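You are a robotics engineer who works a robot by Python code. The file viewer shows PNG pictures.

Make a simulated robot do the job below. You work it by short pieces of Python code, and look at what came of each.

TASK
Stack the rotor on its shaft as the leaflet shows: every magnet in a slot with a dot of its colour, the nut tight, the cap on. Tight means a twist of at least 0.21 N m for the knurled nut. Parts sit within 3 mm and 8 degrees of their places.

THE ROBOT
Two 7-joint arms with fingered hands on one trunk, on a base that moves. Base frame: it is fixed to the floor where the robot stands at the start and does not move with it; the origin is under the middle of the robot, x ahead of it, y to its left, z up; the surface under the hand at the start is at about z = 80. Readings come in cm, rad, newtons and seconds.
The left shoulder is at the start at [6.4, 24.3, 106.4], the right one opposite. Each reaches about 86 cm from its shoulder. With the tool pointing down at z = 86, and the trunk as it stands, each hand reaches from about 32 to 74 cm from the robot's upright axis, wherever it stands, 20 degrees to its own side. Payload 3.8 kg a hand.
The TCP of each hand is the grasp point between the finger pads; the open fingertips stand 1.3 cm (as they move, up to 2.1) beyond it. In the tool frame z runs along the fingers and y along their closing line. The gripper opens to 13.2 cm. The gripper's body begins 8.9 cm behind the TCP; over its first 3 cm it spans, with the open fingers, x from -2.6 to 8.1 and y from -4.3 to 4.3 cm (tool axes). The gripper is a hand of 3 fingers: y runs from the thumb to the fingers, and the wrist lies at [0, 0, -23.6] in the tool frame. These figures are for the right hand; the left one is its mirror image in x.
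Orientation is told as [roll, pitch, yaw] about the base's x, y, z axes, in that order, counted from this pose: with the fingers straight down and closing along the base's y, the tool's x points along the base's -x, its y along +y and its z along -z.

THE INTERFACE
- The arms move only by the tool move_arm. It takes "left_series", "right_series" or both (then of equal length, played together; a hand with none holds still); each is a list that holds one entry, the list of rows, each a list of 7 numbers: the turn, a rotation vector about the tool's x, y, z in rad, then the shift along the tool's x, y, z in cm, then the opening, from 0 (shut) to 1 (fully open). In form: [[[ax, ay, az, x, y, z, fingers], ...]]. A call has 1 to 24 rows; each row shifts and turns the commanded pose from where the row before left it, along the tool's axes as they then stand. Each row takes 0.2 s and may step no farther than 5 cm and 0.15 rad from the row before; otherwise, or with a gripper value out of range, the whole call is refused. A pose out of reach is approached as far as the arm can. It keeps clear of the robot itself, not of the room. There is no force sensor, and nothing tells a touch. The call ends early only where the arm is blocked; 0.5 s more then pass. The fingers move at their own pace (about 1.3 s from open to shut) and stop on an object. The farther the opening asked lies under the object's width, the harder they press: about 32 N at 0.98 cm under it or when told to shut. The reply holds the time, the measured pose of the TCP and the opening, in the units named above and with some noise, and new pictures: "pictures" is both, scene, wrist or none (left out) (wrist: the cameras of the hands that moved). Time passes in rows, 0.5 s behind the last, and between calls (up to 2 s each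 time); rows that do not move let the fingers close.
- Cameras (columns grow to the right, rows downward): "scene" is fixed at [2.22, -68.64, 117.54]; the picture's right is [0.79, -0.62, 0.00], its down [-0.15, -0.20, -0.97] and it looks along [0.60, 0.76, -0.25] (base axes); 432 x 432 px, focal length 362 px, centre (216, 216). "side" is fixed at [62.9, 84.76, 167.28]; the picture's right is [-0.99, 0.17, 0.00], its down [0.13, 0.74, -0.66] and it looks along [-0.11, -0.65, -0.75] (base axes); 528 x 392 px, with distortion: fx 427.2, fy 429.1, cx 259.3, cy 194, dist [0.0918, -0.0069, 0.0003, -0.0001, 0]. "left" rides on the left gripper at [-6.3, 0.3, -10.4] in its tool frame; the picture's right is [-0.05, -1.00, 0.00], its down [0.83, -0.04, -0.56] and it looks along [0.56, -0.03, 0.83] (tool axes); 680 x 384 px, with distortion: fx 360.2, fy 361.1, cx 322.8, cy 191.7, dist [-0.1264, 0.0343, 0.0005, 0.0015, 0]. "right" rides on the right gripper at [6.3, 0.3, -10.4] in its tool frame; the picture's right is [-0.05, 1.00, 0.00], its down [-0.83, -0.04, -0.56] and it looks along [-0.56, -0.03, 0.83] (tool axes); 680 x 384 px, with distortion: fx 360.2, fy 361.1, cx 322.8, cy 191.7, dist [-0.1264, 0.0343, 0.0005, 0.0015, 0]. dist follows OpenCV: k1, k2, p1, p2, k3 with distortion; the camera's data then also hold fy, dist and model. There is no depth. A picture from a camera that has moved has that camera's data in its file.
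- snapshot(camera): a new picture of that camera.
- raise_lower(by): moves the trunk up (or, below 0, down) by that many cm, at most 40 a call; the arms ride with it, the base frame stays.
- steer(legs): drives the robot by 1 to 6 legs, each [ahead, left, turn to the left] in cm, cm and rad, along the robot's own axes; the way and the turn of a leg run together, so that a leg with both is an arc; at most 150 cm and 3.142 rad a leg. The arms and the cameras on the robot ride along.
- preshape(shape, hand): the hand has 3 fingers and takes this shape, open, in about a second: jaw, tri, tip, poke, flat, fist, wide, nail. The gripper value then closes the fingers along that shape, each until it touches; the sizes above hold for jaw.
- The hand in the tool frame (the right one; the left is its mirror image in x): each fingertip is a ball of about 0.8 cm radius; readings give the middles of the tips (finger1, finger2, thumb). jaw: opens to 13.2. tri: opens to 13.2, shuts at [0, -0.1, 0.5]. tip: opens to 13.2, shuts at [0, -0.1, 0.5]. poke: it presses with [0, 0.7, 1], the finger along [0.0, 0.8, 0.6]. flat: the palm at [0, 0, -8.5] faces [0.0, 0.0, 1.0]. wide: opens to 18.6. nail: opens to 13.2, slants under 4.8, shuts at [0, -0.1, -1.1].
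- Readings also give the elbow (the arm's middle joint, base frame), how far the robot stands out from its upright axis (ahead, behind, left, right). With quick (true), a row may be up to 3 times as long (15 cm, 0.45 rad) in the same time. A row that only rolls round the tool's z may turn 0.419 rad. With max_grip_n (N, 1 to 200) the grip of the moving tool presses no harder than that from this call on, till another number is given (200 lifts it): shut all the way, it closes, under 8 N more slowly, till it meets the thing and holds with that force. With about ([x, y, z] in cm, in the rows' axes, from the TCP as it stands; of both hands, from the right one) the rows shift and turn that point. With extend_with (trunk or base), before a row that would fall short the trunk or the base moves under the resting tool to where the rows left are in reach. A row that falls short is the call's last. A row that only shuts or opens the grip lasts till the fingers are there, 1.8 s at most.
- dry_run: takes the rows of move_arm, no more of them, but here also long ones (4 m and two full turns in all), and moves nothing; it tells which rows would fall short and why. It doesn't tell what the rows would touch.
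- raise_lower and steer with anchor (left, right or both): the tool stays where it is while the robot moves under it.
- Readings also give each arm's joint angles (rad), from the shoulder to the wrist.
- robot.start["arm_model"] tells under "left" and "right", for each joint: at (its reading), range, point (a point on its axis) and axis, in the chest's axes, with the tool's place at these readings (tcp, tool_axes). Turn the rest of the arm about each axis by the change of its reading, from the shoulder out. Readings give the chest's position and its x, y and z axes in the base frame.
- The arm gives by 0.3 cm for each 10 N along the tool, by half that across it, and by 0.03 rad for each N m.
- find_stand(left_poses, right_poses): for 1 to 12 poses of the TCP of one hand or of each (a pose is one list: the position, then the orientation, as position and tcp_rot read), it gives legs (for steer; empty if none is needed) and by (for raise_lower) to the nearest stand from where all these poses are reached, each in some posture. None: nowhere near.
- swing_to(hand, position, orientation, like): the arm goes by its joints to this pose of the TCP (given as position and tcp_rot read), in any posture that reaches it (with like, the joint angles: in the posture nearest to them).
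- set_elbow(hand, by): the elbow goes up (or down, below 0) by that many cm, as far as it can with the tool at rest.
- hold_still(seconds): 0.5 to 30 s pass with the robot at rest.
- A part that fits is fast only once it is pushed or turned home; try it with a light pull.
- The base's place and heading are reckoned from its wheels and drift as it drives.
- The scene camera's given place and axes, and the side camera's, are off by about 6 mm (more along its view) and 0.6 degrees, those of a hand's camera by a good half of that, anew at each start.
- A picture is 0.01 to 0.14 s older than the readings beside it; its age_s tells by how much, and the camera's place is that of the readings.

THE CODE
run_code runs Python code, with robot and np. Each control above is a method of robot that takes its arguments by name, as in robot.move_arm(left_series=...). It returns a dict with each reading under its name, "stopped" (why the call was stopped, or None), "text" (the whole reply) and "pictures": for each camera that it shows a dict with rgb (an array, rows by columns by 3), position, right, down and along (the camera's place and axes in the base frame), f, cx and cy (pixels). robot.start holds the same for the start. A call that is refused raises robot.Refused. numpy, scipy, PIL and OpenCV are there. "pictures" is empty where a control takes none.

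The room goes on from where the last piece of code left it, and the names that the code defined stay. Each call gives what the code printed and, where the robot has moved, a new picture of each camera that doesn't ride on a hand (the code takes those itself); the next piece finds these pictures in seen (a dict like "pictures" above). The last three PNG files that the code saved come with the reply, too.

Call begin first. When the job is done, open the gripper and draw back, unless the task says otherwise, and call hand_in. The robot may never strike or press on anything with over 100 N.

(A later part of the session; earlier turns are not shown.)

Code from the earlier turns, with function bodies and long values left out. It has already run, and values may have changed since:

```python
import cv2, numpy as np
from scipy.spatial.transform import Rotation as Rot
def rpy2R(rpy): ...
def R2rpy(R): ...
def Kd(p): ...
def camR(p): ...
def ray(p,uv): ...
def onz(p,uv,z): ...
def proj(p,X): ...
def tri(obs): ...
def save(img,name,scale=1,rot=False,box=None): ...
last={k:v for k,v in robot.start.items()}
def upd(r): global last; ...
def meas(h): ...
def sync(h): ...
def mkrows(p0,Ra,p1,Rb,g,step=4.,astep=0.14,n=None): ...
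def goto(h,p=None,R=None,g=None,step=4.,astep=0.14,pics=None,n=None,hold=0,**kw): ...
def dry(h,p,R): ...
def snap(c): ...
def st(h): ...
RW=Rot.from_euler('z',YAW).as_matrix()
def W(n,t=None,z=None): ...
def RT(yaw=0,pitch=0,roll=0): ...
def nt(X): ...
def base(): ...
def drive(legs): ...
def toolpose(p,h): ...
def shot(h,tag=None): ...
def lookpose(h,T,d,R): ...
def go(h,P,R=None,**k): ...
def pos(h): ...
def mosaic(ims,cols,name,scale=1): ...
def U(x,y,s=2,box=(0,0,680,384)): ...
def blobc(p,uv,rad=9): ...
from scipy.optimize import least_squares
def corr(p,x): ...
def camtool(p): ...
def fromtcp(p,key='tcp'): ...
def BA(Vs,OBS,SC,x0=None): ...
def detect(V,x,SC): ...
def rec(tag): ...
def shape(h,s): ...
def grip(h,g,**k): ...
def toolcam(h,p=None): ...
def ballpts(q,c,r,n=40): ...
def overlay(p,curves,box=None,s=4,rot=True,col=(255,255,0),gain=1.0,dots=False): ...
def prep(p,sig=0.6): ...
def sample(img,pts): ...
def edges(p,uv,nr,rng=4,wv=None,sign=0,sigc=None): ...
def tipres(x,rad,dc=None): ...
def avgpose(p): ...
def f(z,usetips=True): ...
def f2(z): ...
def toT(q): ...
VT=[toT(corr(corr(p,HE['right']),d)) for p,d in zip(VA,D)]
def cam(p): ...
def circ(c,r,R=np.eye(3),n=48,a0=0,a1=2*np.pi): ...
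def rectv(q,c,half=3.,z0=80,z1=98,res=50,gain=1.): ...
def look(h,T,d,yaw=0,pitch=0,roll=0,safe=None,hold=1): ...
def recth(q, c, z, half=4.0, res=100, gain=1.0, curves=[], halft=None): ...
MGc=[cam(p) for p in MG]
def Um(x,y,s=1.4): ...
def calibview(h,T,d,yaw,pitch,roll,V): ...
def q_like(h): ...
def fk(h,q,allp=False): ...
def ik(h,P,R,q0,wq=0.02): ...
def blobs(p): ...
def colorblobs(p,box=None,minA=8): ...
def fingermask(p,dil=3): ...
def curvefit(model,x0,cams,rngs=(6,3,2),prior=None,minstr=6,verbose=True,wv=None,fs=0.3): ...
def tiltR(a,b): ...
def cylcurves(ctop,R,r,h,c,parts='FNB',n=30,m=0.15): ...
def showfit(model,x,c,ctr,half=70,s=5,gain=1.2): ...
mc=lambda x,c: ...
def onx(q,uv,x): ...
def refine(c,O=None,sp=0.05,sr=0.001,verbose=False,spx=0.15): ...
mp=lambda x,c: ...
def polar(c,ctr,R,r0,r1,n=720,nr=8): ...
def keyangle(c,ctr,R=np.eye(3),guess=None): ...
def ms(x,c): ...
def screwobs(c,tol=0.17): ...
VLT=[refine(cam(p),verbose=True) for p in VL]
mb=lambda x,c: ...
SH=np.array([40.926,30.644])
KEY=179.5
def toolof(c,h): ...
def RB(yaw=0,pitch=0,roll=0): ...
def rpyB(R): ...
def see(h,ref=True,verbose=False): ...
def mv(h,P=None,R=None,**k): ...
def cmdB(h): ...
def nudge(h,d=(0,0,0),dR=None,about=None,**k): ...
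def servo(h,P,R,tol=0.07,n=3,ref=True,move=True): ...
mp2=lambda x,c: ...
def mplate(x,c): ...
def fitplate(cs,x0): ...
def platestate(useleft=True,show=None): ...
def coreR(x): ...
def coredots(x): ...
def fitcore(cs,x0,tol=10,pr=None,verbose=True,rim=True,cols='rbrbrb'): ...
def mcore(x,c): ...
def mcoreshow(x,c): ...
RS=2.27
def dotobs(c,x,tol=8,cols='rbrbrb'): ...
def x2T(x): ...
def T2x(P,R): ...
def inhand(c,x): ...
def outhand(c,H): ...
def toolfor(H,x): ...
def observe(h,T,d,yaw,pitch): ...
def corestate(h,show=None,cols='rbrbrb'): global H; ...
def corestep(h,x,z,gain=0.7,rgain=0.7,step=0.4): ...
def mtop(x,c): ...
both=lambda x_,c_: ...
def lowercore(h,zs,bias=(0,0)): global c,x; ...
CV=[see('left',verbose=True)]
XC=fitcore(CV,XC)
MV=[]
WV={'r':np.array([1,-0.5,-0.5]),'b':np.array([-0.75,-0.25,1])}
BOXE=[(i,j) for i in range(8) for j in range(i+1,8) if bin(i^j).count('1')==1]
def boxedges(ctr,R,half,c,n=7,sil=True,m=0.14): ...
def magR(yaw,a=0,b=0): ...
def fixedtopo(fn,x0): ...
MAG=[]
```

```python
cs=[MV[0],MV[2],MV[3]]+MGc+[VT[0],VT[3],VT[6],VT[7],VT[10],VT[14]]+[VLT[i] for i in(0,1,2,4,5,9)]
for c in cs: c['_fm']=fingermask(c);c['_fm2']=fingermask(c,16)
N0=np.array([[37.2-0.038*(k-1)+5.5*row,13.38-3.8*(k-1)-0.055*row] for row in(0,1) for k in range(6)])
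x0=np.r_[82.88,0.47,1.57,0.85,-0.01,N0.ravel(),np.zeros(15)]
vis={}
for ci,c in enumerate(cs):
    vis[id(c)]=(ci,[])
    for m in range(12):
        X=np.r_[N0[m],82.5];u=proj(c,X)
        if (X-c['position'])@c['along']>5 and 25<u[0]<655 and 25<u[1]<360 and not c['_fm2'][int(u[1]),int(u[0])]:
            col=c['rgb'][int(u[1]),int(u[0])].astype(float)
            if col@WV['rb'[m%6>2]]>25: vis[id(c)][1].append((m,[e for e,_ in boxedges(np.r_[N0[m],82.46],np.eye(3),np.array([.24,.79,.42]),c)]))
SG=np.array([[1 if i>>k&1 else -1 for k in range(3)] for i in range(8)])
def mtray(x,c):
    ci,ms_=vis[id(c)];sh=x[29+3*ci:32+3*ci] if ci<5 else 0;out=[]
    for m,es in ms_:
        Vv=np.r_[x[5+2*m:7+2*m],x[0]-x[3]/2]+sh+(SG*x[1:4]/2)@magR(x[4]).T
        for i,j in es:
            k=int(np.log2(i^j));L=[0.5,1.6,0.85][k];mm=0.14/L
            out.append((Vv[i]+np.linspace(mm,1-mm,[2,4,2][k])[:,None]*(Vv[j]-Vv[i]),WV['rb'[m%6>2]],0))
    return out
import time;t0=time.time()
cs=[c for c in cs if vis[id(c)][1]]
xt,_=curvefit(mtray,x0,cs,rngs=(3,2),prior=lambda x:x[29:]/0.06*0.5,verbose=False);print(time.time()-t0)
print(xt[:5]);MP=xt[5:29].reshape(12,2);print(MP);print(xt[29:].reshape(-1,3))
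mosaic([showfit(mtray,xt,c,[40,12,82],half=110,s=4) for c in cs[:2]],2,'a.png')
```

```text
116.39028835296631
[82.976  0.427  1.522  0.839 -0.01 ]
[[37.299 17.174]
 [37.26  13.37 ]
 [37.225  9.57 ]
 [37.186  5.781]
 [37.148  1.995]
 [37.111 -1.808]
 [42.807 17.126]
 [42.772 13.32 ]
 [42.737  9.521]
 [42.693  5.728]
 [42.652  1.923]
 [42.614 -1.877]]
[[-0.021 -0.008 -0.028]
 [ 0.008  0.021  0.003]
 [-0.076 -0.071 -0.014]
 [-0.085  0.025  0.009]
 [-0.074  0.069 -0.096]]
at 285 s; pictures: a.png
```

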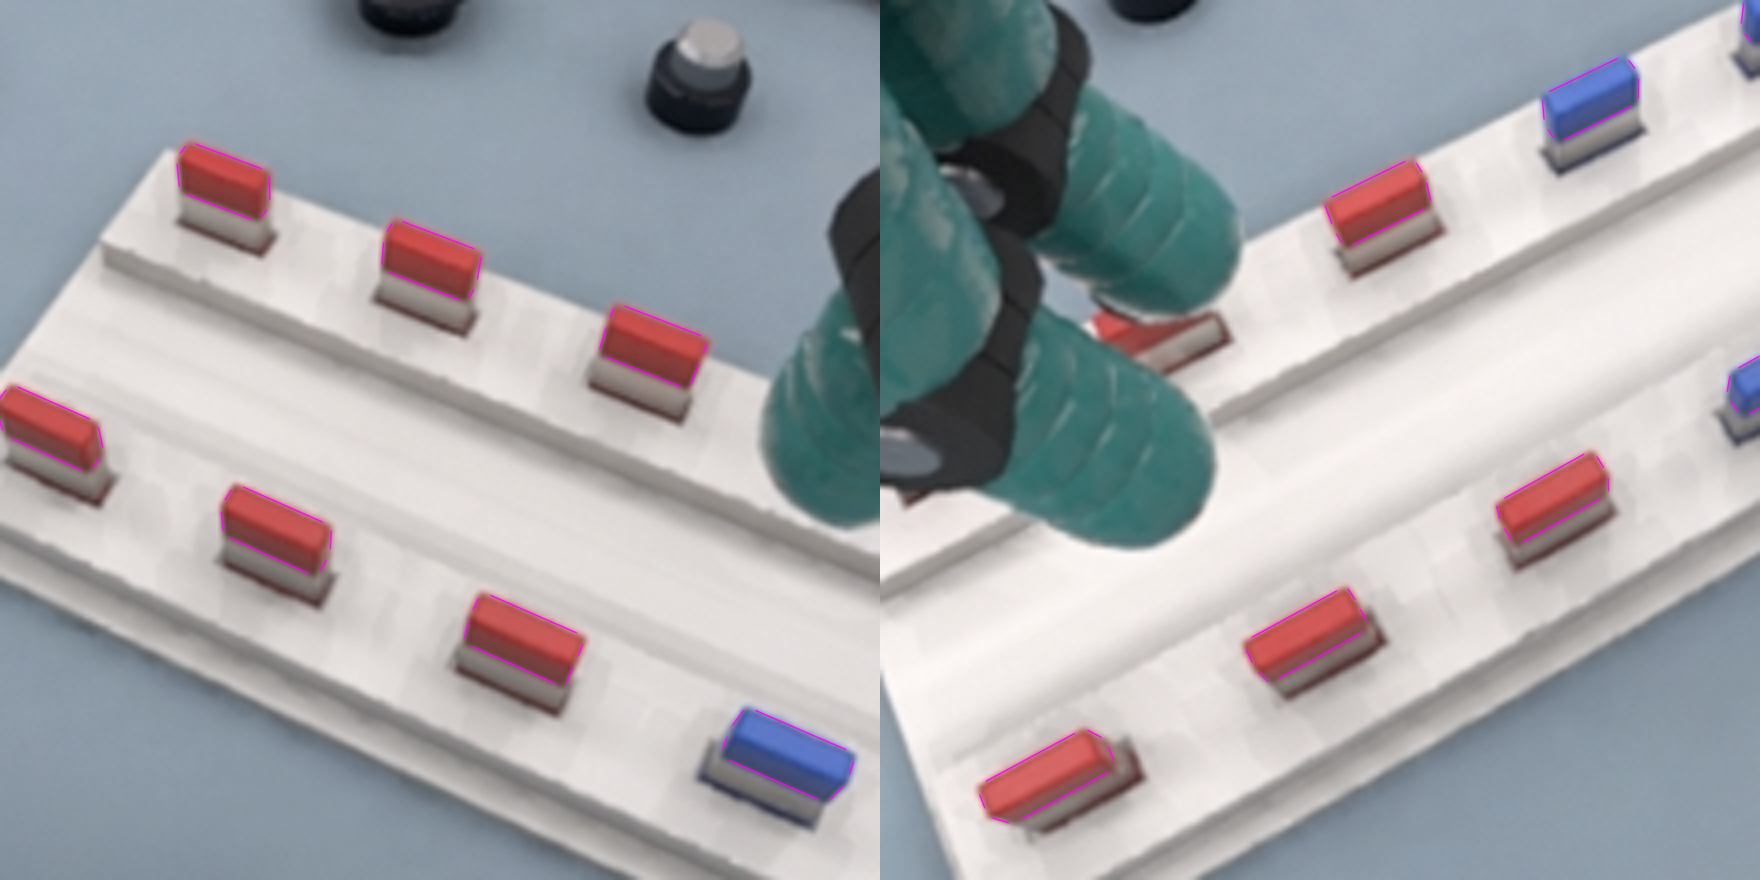

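```python
shape('right','tip')
for g in (0.25,0.17,0.25,0.15,0.25,0.13,0.25,0.11,0.2):
    grip('right',g,max_grip_n=5);upd(robot.hold_still(seconds=0.5));print(g,last['right_width'],last['right_fingertips'])
MZ=82.97;MT,MW,MH,MC=0.45,1.54,2.45,0.84
PSI=np.radians(-24)
def grasppose(m,dz=0):
    R=RB(PSI-0.01);return np.r_[MP[m],MZ+0.02+dz]-R@np.array([0.6,0,0]),R
P,R=grasppose(0,3.0)
print(dry('right',W(P),RW@R)['text'][:200])
mv('right',P+[0,0,6],R);c=servo('right',P,R)
def mtop1(x,c,col):
    ctr=np.array([x[0],x[1],MZ-MC/2])
    return [(P_,WV[col],0) for _,P_ in boxedges(ctr,magR(-0.01),np.array([MT,MW,MC])/2,c)]
save(overlay(c,[proj(c,P_[0]) for m in (0,1,6,7) for P_ in mtop1(MP[m],c,'r')],s=2,col=(255,0,255)),'a.png')
```

```text
0.25 3.46 [[1.15, 2.51, 0.46], [-1.19, 2.55, 0.54], [0.01, -2.63, 0.42]]
0.17 2.1 [[1.15, 1.94, 0.59], [-1.23, 2.01, 0.59], [-0.01, -2.02, 0.48]]
0.25 3.07 [[1.23, 2.44, 0.68], [-1.15, 2.53, 0.59], [0.02, -2.45, 0.37]]
0.15 1.91 [[1.19, 1.81, 0.57], [-1.19, 1.83, 0.63], [0.0, -1.91, 0.39]]
0.25 3.15 [[1.22, 2.41, 0.56], [-1.2, 2.51, 0.52], [0.02, -2.45, 0.38]]
0.13 1.78 [[1.16, 1.52, 0.51], [-1.18, 1.53, 0.48], [0.02, -1.79, 0.47]]
0.25 3.35 [[1.17, 2.39, 0.46], [-1.19, 2.36, 0.4], [-0.04, -2.61, 0.41]]
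0.11 1.43 [[1.26, 1.61, 0.4], [-1.16, 1.61, 0.66], [0.06, -1.52, 0.39]]
0.2 2.57 [[1.22, 2.09, 0.54], [-1.19, 2.11, 0.6], [-0.02, -2.18, 0.36]]
every row is in reach
right fingertips at the last pose, as now bent (base frame): [[41.7, 8.0, 85.6], [43.5, 6.4, 85.5], [39.8, 3.9, 85.7]]
servo err [-0.008 -0.003  0.052] rot [-0.001 -0.001  0.001]
at 304 s; pictures: scene, side, a.png
```

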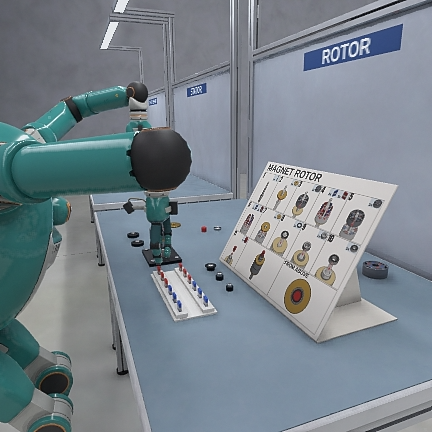

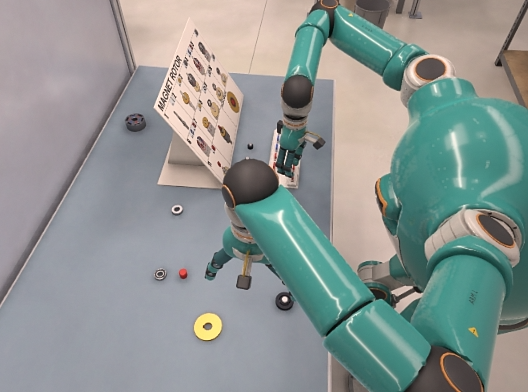

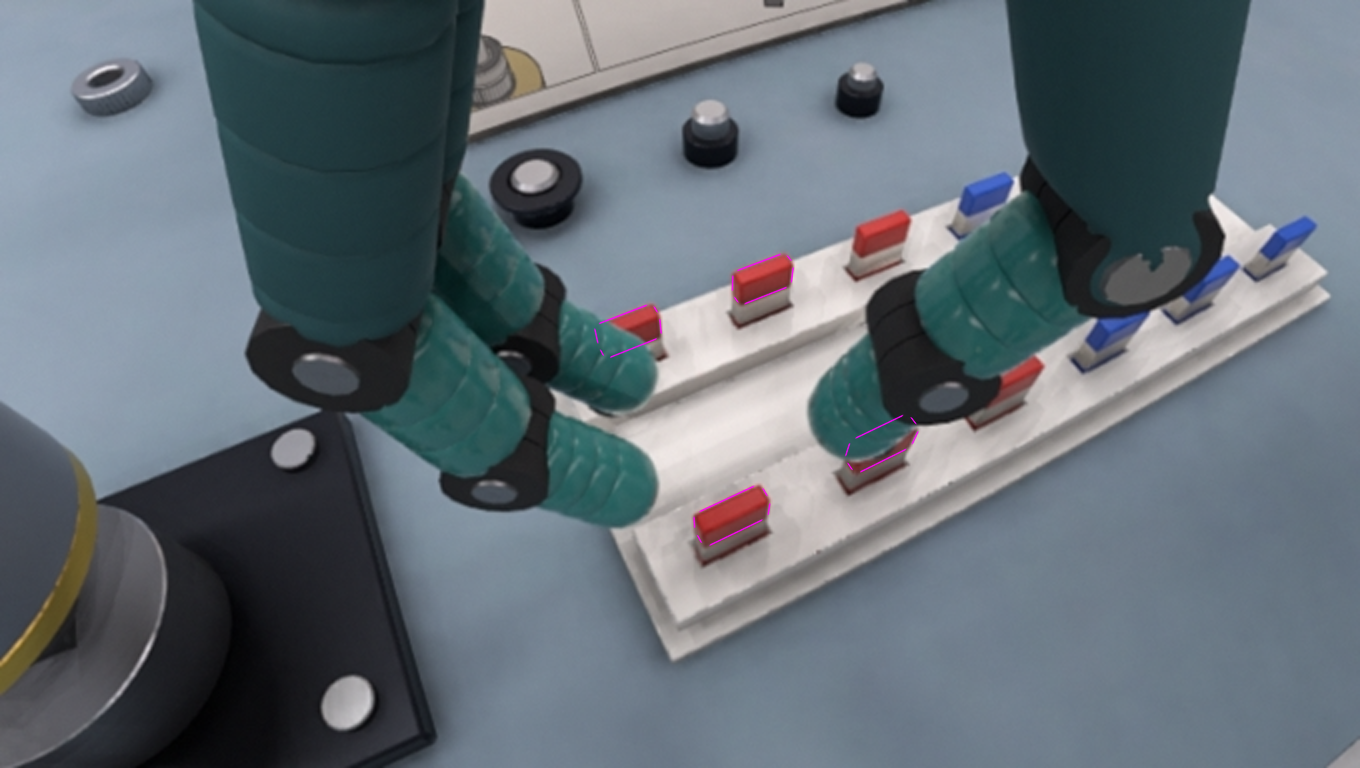

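```python
present=set(range(12))
def mcol(m): return 'rb'[m%6>2]
def tipmask(c,h='right',grow=0.12):
    m=np.zeros(c['rgb'].shape[:2],np.uint8)
    for j,t in enumerate(c['tips']):
        P=c['P']+c['R']@t;uv=proj(c,ballpts(c,P,(0.84 if j==2 else 0.76)+grow,24))
        cv2.fillPoly(m,[np.round(uv).astype(np.int32)],1)
    return m>0
def seetray(target=None):
    c=see('right');c['_fm']=fingermask(c,2);fm2=fingermask(c,12)
    ms_=[]
    for m in present:
        X=np.r_[MP[m],82.6];u=proj(c,X)
        if 25<u[0]<655 and 25<u[1]<360 and (m==target or not fm2[int(u[1]),int(u[0])]) and c['rgb'][int(u[1]),int(u[0])].astype(float)@WV[mcol(m)]>20:
            ms_+=mtop1(MP[m],c,mcol(m))
    if not ms_: print('no magnets seen');return c
    ws=[(P,w) for P,w,_ in ms_]
    model=lambda x,c_:[(P+x,w,0) for P,w in ws]
    sh,_=curvefit(model,np.zeros(3),[c],rngs=(4,2),prior=lambda x:x/0.06*0.4,verbose=False)
    c['position']=c['position']-sh;c['P']=c['P']-sh;c['sh']=sh
    return c
def trayservo(m,dz,tol=0.06,n=4):
    P,R=grasppose(m,dz)
    for i in range(n):
        c=seetray(m);e=P-c['P'];er=Rot.from_matrix(R@c['R'].T).as_rotvec()
        if (np.abs(e[:2]).max()<tol and abs(e[2])<0.1) or i==n-1: break
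        nudge('right',e*(0.8 if np.abs(e).max()<0.4 else np.array([0.8,0.8,1])),Rot.from_rotvec(er*0.8*(np.abs(er)>0.004)).as_matrix(),step=0.6,hold=1)
    print('tray err',e,'sh',c.get('sh'),'it',i);return c
grip('right',0.15,max_grip_n=5)
c=trayservo(0,1.6)
c=trayservo(0,0)
print(last['right_fingertips'])
save(overlay(c,[proj(c,P_[0]) for m in (0,1,6,7) for P_ in mtop1(MP[m],c,'r')],box=(200,80,440,280),s=5,col=(255,0,255)),'a.png')
```

```text
tray err [-0.034 -0.037 -0.037] sh [ 0.001  0.    -0.016] it 1
tray err [ 0.047  0.019 -0.03 ] sh [-0.003  0.008 -0.004] it 1
[[1.27, 1.71, 0.46], [-1.23, 1.8, 0.52], [-0.04, -1.86, 0.44]]
at 307 s; pictures: scene, side, a.png
```

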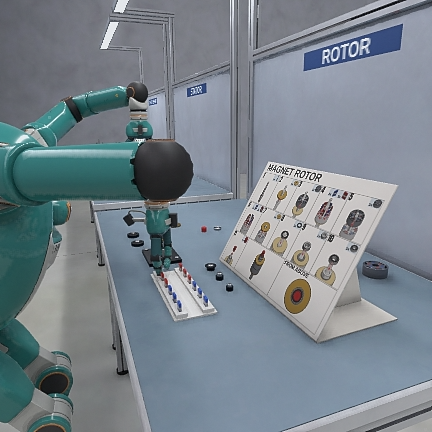

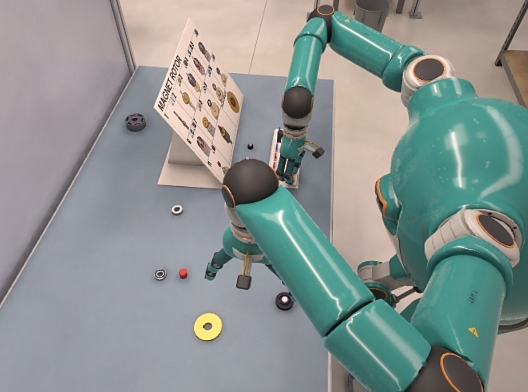

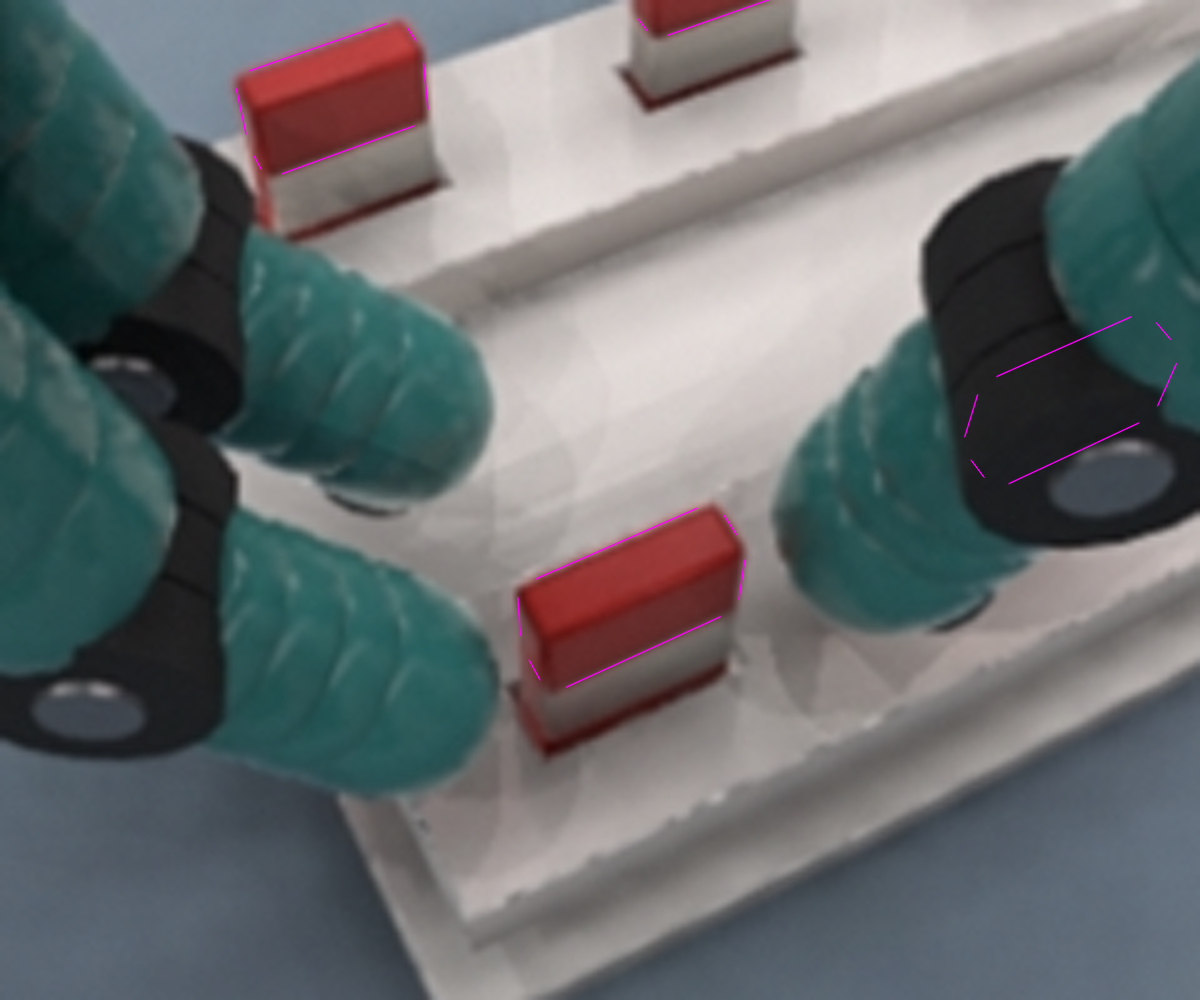

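```python
r=grip('right',0.0,max_grip_n=4);print(r['t'],last['right_width'],last['right_fingertips'])
c1_=see('right')
r=upd(robot.hold_still(seconds=1.5));print(r['t'],last['right_width'],last['right_fingertips'])
c=see('right');print(c['P'])
mosaic([overlay(cc,[],box=(220,90,420,270),s=4) for cc in (c1_,c)],2,'a.png')
```

```text
308.1 0.73 [[1.22, 1.51, 0.57], [-1.28, 0.87, 0.53], [0.02, -1.45, 0.48]]
309.6 0.62 [[1.22, 1.51, 0.57], [-1.21, 0.76, 0.39], [0.02, -1.18, 0.43]]
[37.785 16.895 83.043]
at 310 s; pictures: scene, side, a.png
```

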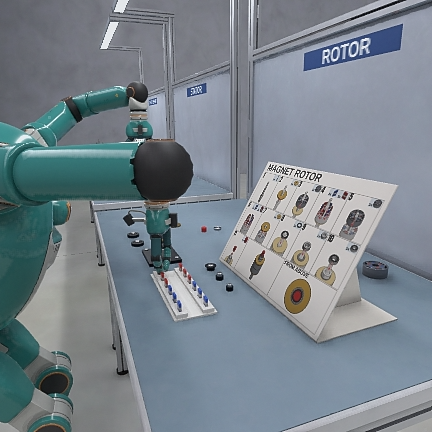

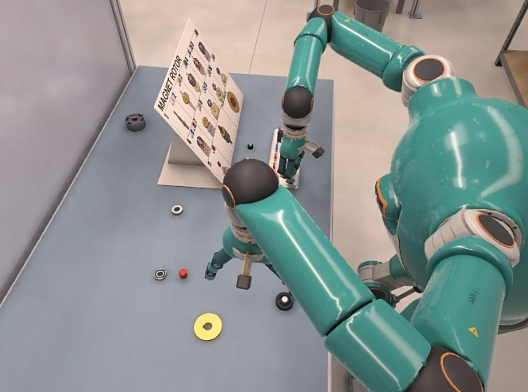

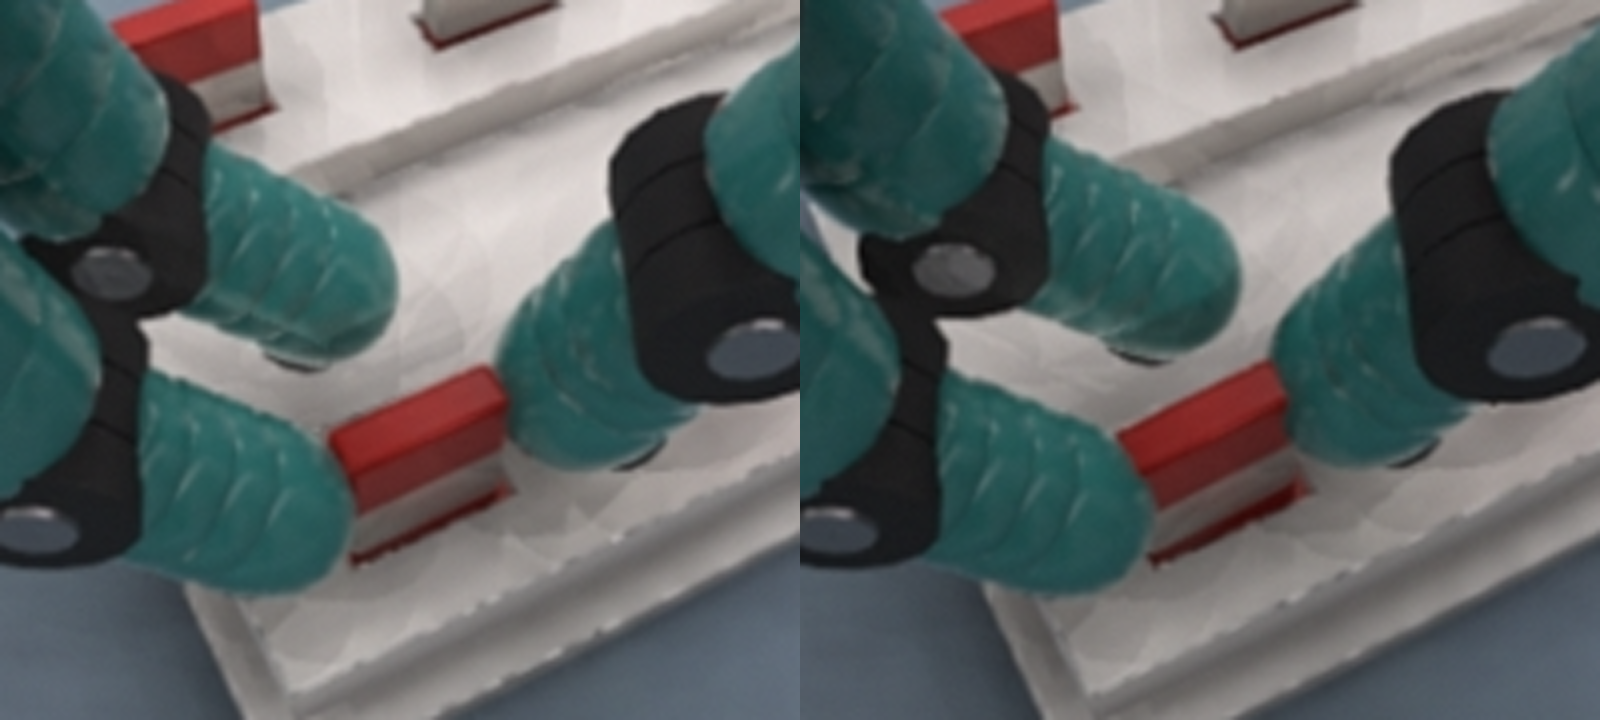

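```python
ims=[]
for dz in (0.4,0.4,0.5,1.0):
    nudge('right',[0,0,dz],step=0.2,hold=1);c=see('right');print(last['right_width'],last['right_fingertips'])
    ims.append(overlay(c,[],box=(220,70,420,250),s=4))
mosaic(ims,2,'a.png')
```

```text
0.62 [[1.22, 1.51, 0.57], [-1.21, 0.76, 0.39], [0.02, -1.18, 0.43]]
0.62 [[1.22, 1.51, 0.57], [-1.21, 0.76, 0.39], [0.02, -1.18, 0.43]]
0.57 [[1.22, 1.51, 0.57], [-1.21, 0.76, 0.39], [0.02, -1.18, 0.43]]
0.58 [[1.2, 1.32, 0.54], [-1.21, 0.76, 0.39], [0.04, -1.28, 0.38]]
at 313 s; pictures: scene, side, a.png
```

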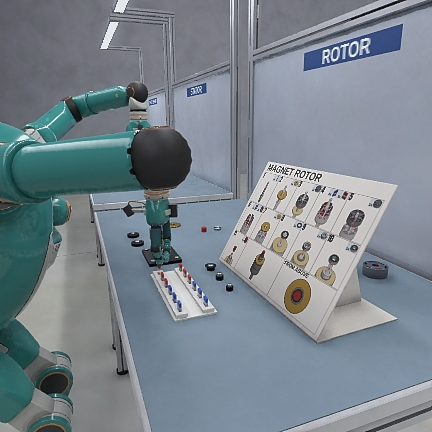

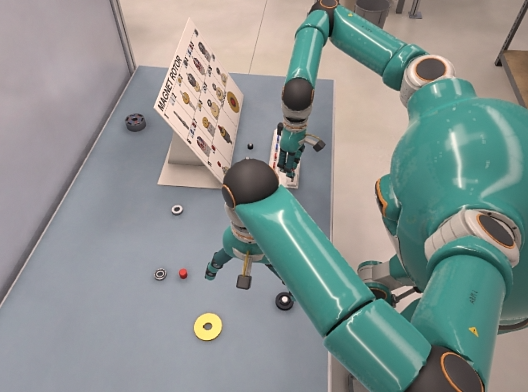

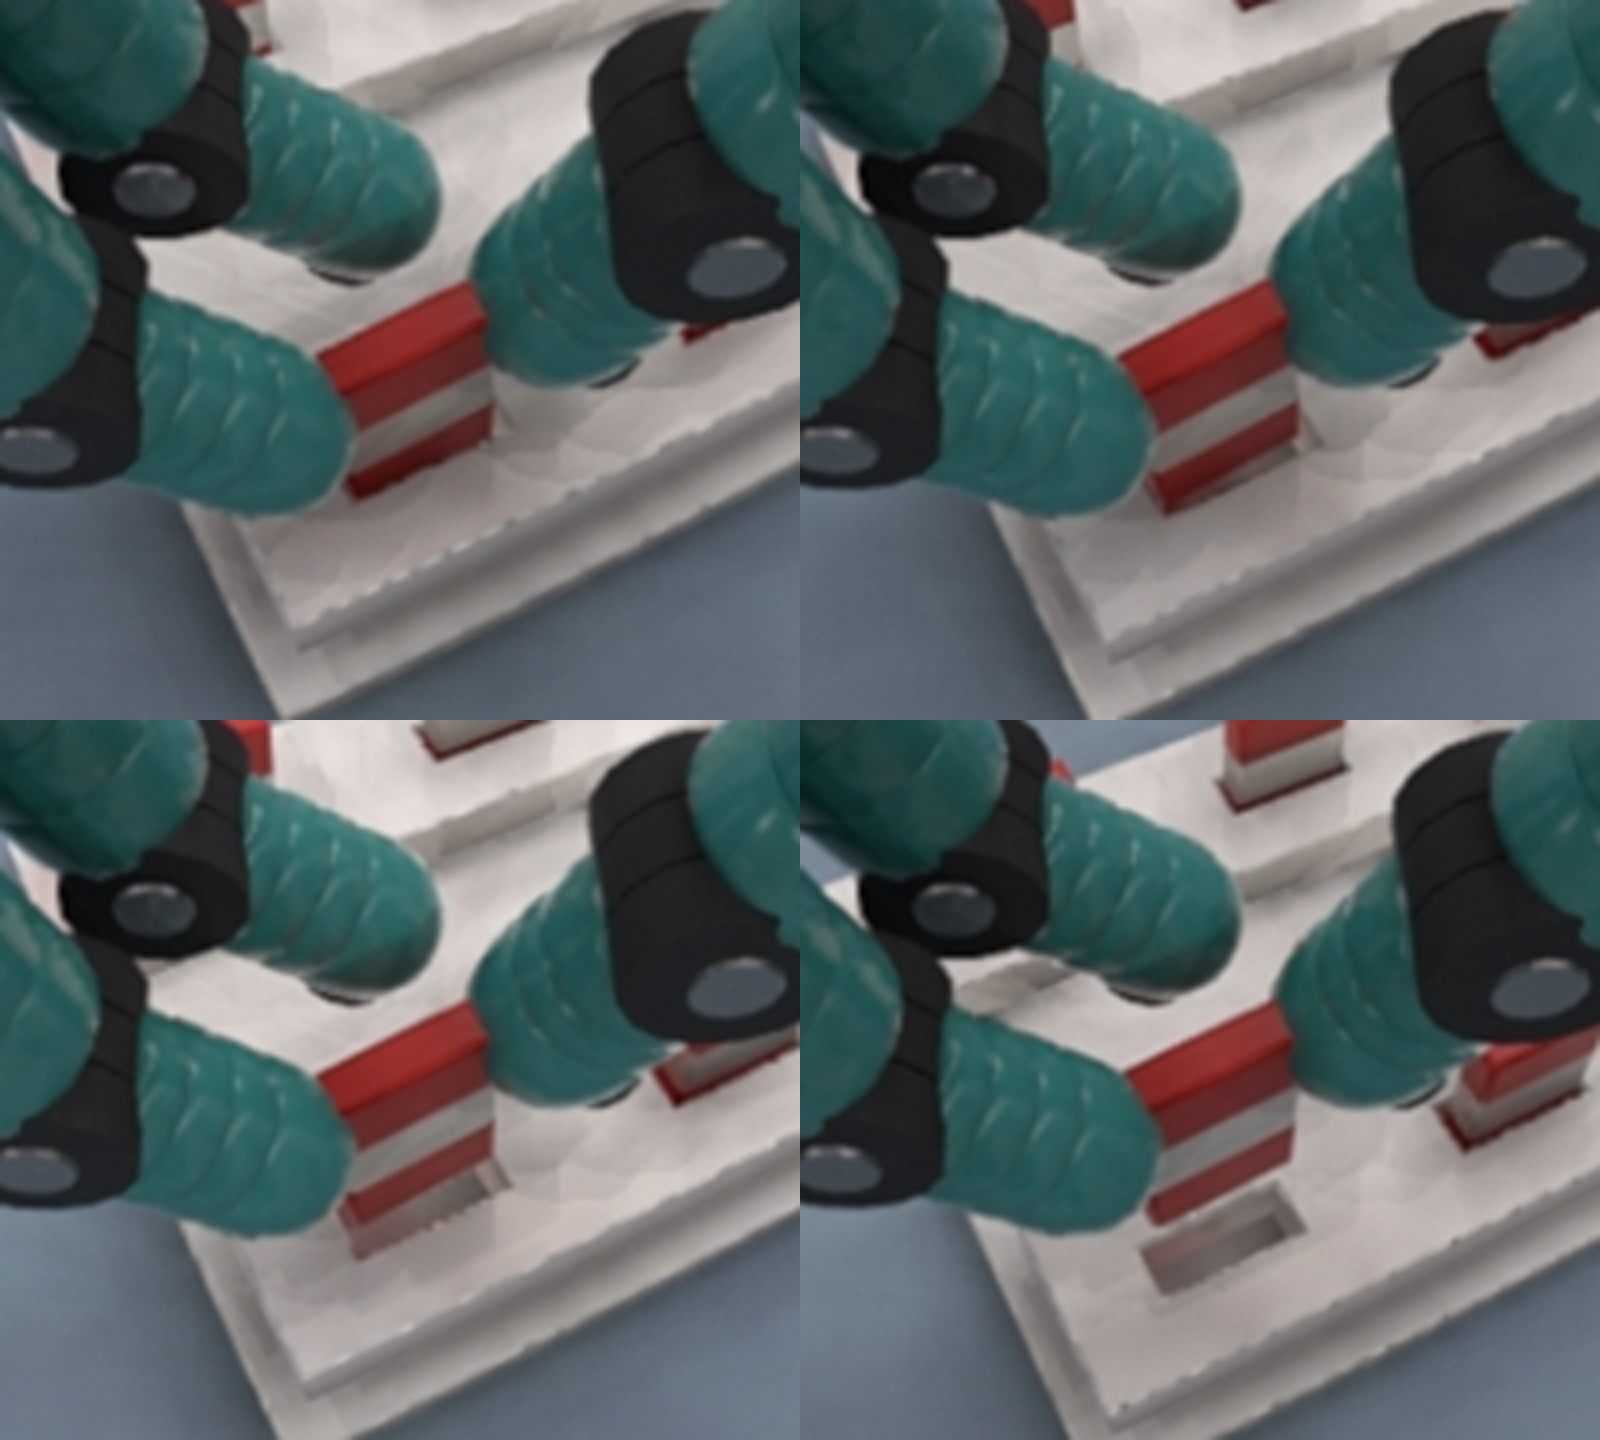

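```python
present.discard(0)
c0=c
MT,MW,MH,MC=0.47,1.57,2.42,0.84
def magcurves(x,c,col,topo=None,dims=None):
    T_,W_,H_,C_=dims if dims is not None else (MT,MW,MH,MC)
    ctr=np.array(x[:3]);R=coreR(x);half=np.array([T_,W_,H_])/2
    if topo is None:
        cl=R.T@(c['position']-ctr);sx=1 if cl[0]>0 else -1;topo=[]
        for i,j in BOXE:
            ax=[k for k in range(3) if SG[i,k]==SG[j,k]];k=3-sum(ax)
            vis=[SG[i,a]*cl[a]>half[a] for a in ax]
            if sum(vis)==1: topo.append(('s',i,j,k,(k==2 and SG[i,0]*cl[0]>half[0])))
        if abs(cl[0])>0.25*np.linalg.norm(cl): topo.append(('b',sx))
        return topo
    Vv=ctr+(SG*half)@R.T;out=[];w=WV[col]
    for t in topo:
        if t[0]=='s':
            _,i,j,k,split=t;L=2*half[k]
            if k==2 and split: segs=[(0.12,C_-0.12,5),(H_-C_+0.12,H_-0.12,5)]
            else: segs=[(0.12,L-0.12,[4,14,14][k])]
            for a,b,n in segs: out.append((Vv[i]+(np.linspace(a,b,n)/L)[:,None]*(Vv[j]-Vv[i]),w,0))
        else:
            for zz in (half[2]-C_,-half[2]+C_):
                out.append((ctr+np.c_[np.full(10,t[1]*half[0]),np.linspace(-half[1]+0.15,half[1]-0.15,10),np.full(10,zz)]@R.T,w,0))
    return out
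def magmodel(x0,col,free=False):
    memo={}
    def model(x,c):
        if id(c) not in memo: memo[id(c)]=magcurves(x0,c,col)
        return magcurves(x,c,col,memo[id(c)],x[6:10] if free else None)
    return model
def magshow(x,c): return [P for _,P in boxedges(np.array(x[:3]),coreR(x),np.array([MT,MW,MH])/2,c,sil=False)]
def fitmag(cs,x0,col,sz=0.03,rngs=(5,2.5,1.5),verbose=True):
    x0=np.array(x0,float)
    pr=np.array([0.5,0.5,sz,0.15,0.15,0.15])
    x,d=curvefit(magmodel(x0,col),x0,cs,rngs=rngs,prior=lambda x:(x-x0)/pr*0.35,verbose=False,minstr=5)
    if verbose: print('mag',x,'n',sum(o[2].sum() for o in d))
    return x
WV['b']=np.array([-0.5,-0.5,1])
Rg=RB(PSI-0.01)
HM0=(np.array([0.6,0.05,MH/2+0.03]),Rg.T@magR(-0.01))
xm=fitmag([c0],outhand(c0,HM0),'r');HM=inhand(c0,xm);print(HM[0])
nudge('right',[0,0,8],step=2)
mv('right',[36,22,100],RB(0.3),step=2,astep=0.08)
mv('right',[38,37,101],RB(0.6),step=2,astep=0.08)
mv('right',[38,40,92],RB(0.6),step=2,astep=0.08,hold=1)
observe('left',[38,40,89.5],23,2.3,0.55)
c=see('right',verbose=True);cl=see('left',verbose=True)
xm=fitmag([c],outhand(c,HM),'r');print(inhand(c,xm)[0])
mosaic([showfit(magshow,xm,c,xm[:3],half=60,s=7),showfit(magshow,xm,cl,xm[:3],half=60,s=7)],2,'a.png')
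```

```text
mag [37.403 17.322 84.014 -0.081 -0.007  6.281] n 51
[0.587 0.179 1.251]
left hand would fall short: row 5, 6, 7 (row 5: joint 4 at its end (1 is at the shoulder); short by 1.9 cm and 0.087 rad; the last pose is in reach with the trunk moved by 10.0 cm; with extend_with the robot looks for a place from which the rows are 
refine n 2 shift [ 0.057 -0.06   0.053] rot [0.35  0.65  0.351] res 0.07
refine n 2 shift [ 0.053 -0.017  0.008] rot [ 0.299 -0.903  0.293] res 0.07
mag [37.536 39.87  90.848  0.013  0.038  1.08 ] n 54
[0.538 0.091 1.257]
at 320 s; pictures: scene, side, a.png
```

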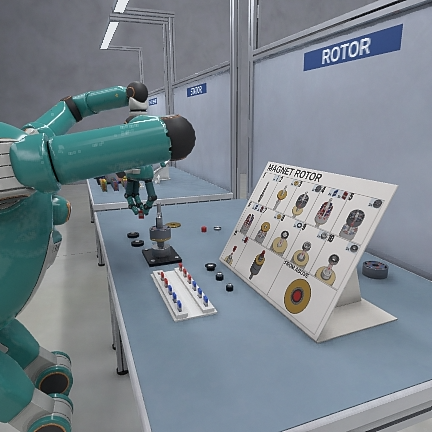

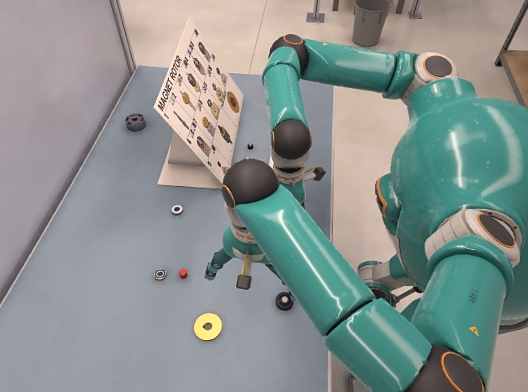

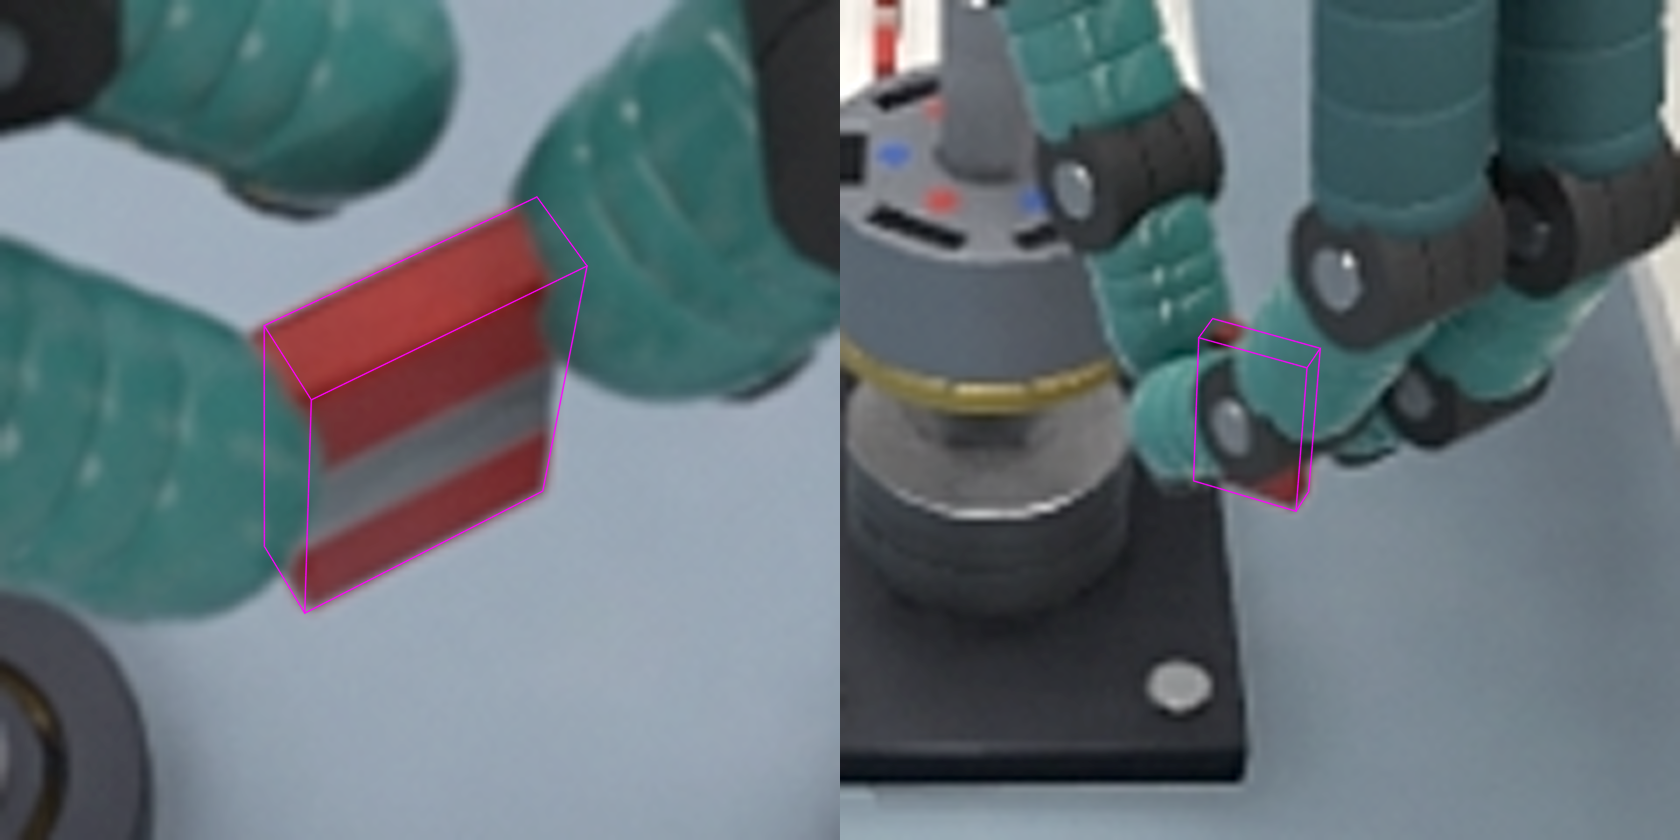

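```python
def segdist(P0,P1,A,B):
    # distance between segments P0-P1[i] and A-B (sampled along A-B)
    best=np.full(len(P1),1e9);d=P1-P0;L2=(d*d).sum(1)
    for s in np.linspace(0,1,max(2,int(np.linalg.norm(B-A)/0.25))):
        Q=A+s*(B-A);t=np.clip(((Q-P0)@d.T)/L2,0,1)
        best=np.minimum(best,np.linalg.norm(P0+t[:,None]*d-Q,axis=1))
    return best
def occluders(cr,shaft=True):
    O=[]
    for j,t in enumerate(cr['tips']):
        d1,d2,r=(np.array([0,1.47,-1.71]),np.array([0,0.97,-3.3]),0.8) if j<2 else (np.array([0,-1.0,-1.95]),np.array([0,-1.9,-2.8]),0.86)
        A,B,C=[cr['P']+cr['R']@v for v in(t,t+d1,t+d1+d2)]
        O+=[(A,B,r),(B,B,1.3),(B,C,1.15)]
    if shaft: O+=[(np.r_[SH,86.],np.r_[SH,92.],0.95),(np.r_[SH,92.],np.r_[SH,95.6],0.72)]
    return O
def visible(c,P,O):
    ok=np.ones(len(P),bool)
    for A,B,r in O: ok&=segdist(c['position'],P,A,B)>r
    return ok
def fitmag(cs,x0,col,cr,pr=(0.5,0.5,0.04,0.15,0.15,0.15),rngs=(5,2.5,1.5),verbose=True,free=False,zmin=None):
    x0=np.array(x0,float);pr=np.array(pr);O=occluders(cr);x=x0.copy()
    if free: x=np.r_[x0,MT,MW,MH,MC];x0=x.copy();pr=np.r_[pr,0.05,0.05,0.08,0.05]
    for rng in rngs:
        data=[]
        for c in cs:
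            topo=magcurves(x,c,col);cur=magcurves(x,c,col,topo,x[6:10] if free else None);oks=[];es=[];ns=[]
            for P,w,_ in cur:
                uv=proj(c,P);tg=uv[-1]-uv[0];tg/=np.linalg.norm(tg);nr=np.tile([tg[1],-tg[0]],(len(P),1))
                off,sg=edges(c,uv,nr,rng,wv=w,sigc=rng)
                ok=(sg>6)&visible(c,P,O)
                if zmin is not None: ok&=P[:,2]>zmin+0.25
                oks.append(ok);es.append(uv+off[:,None]*nr);ns.append(nr)
            ok=np.concatenate(oks);data.append((c,topo,ok,np.vstack(es)[ok],np.vstack(ns)[ok]))
        def f(x):
            out=[]
            for c,topo,ok,e,nr in data:
                if ok.any():
                    P=np.vstack([q[0] for q in magcurves(x,c,col,topo,x[6:10] if free else None)])[ok];out.append(((proj(c,P)-e)*nr).sum(1))
            return np.concatenate(out+[np.zeros(0)])
        sc=0.3*max(1,rng/2)
        def g(x):
            r=f(x)/sc;return np.r_[np.sign(r)*np.sqrt(np.log1p(r*r))*0.6,(x-x0)/pr]
        s=least_squares(g,x);x=s.x
    for c,topo,ok,e,nr in data: c['_e']=e
    if verbose: print('mag',x,'n',[int(d[2].sum()) for d in data],'mad %.2f'%np.median(np.abs(f(x))))
    return x
def slotx(k,XC,dz):
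    a=XC[5]+k*np.pi/3
    return np.r_[XC[:2]+RS*np.array([np.cos(a),np.sin(a)]),XC[2]+MH/2+dz,0,0,a%(2*np.pi)]
def seecore(h,cols='rbrbrb'):
    c=see(h,ref=False);O=screwobs(c);c1=refine(c,O) if O else c
    D=coredots(XC);OD=[(D[k],uv) for k,uv in dotobs(c1,XC,6,cols)]
    c2=refine(c,O+OD,sp=0.07,sr=0.0012);c2['P'],c2['R']=toolof(c2,h);c2['nf']=(len(O),len(OD));return c2
XC[3:5]=0
HM=inhand(c,xm)
P,R=toolfor(HM,slotx(4,XC,1.2));print(P,rpyB(R))
R=RB(rpyB(R)[0]);P=slotx(4,XC,1.2)[:3]-R@HM[0]
mv('right',[38,40,100]);mv('right',[P[0],P[1],100],R,step=2);
observe('left',[40.9,30.6,89.5],25,1.05,0.68)
mv('right',[P[0],P[1],97.5],R,step=1,hold=1)
c=seecore('right');cl=seecore('left');print(c['nf'],cl['nf'],c['P']-P)
mosaic([c,cl],1,'a.png',1.8)
```

```text
[42.572 32.77  92.563] [ 0.56  -0.027 -0.035]
left at [46.708 41.58  92.804] elbow [ 33.58   75.834 114.87 ]
(3, 5) (2, 0) [0.003 0.222 4.978]
at 326 s; pictures: scene, side, a.png
```

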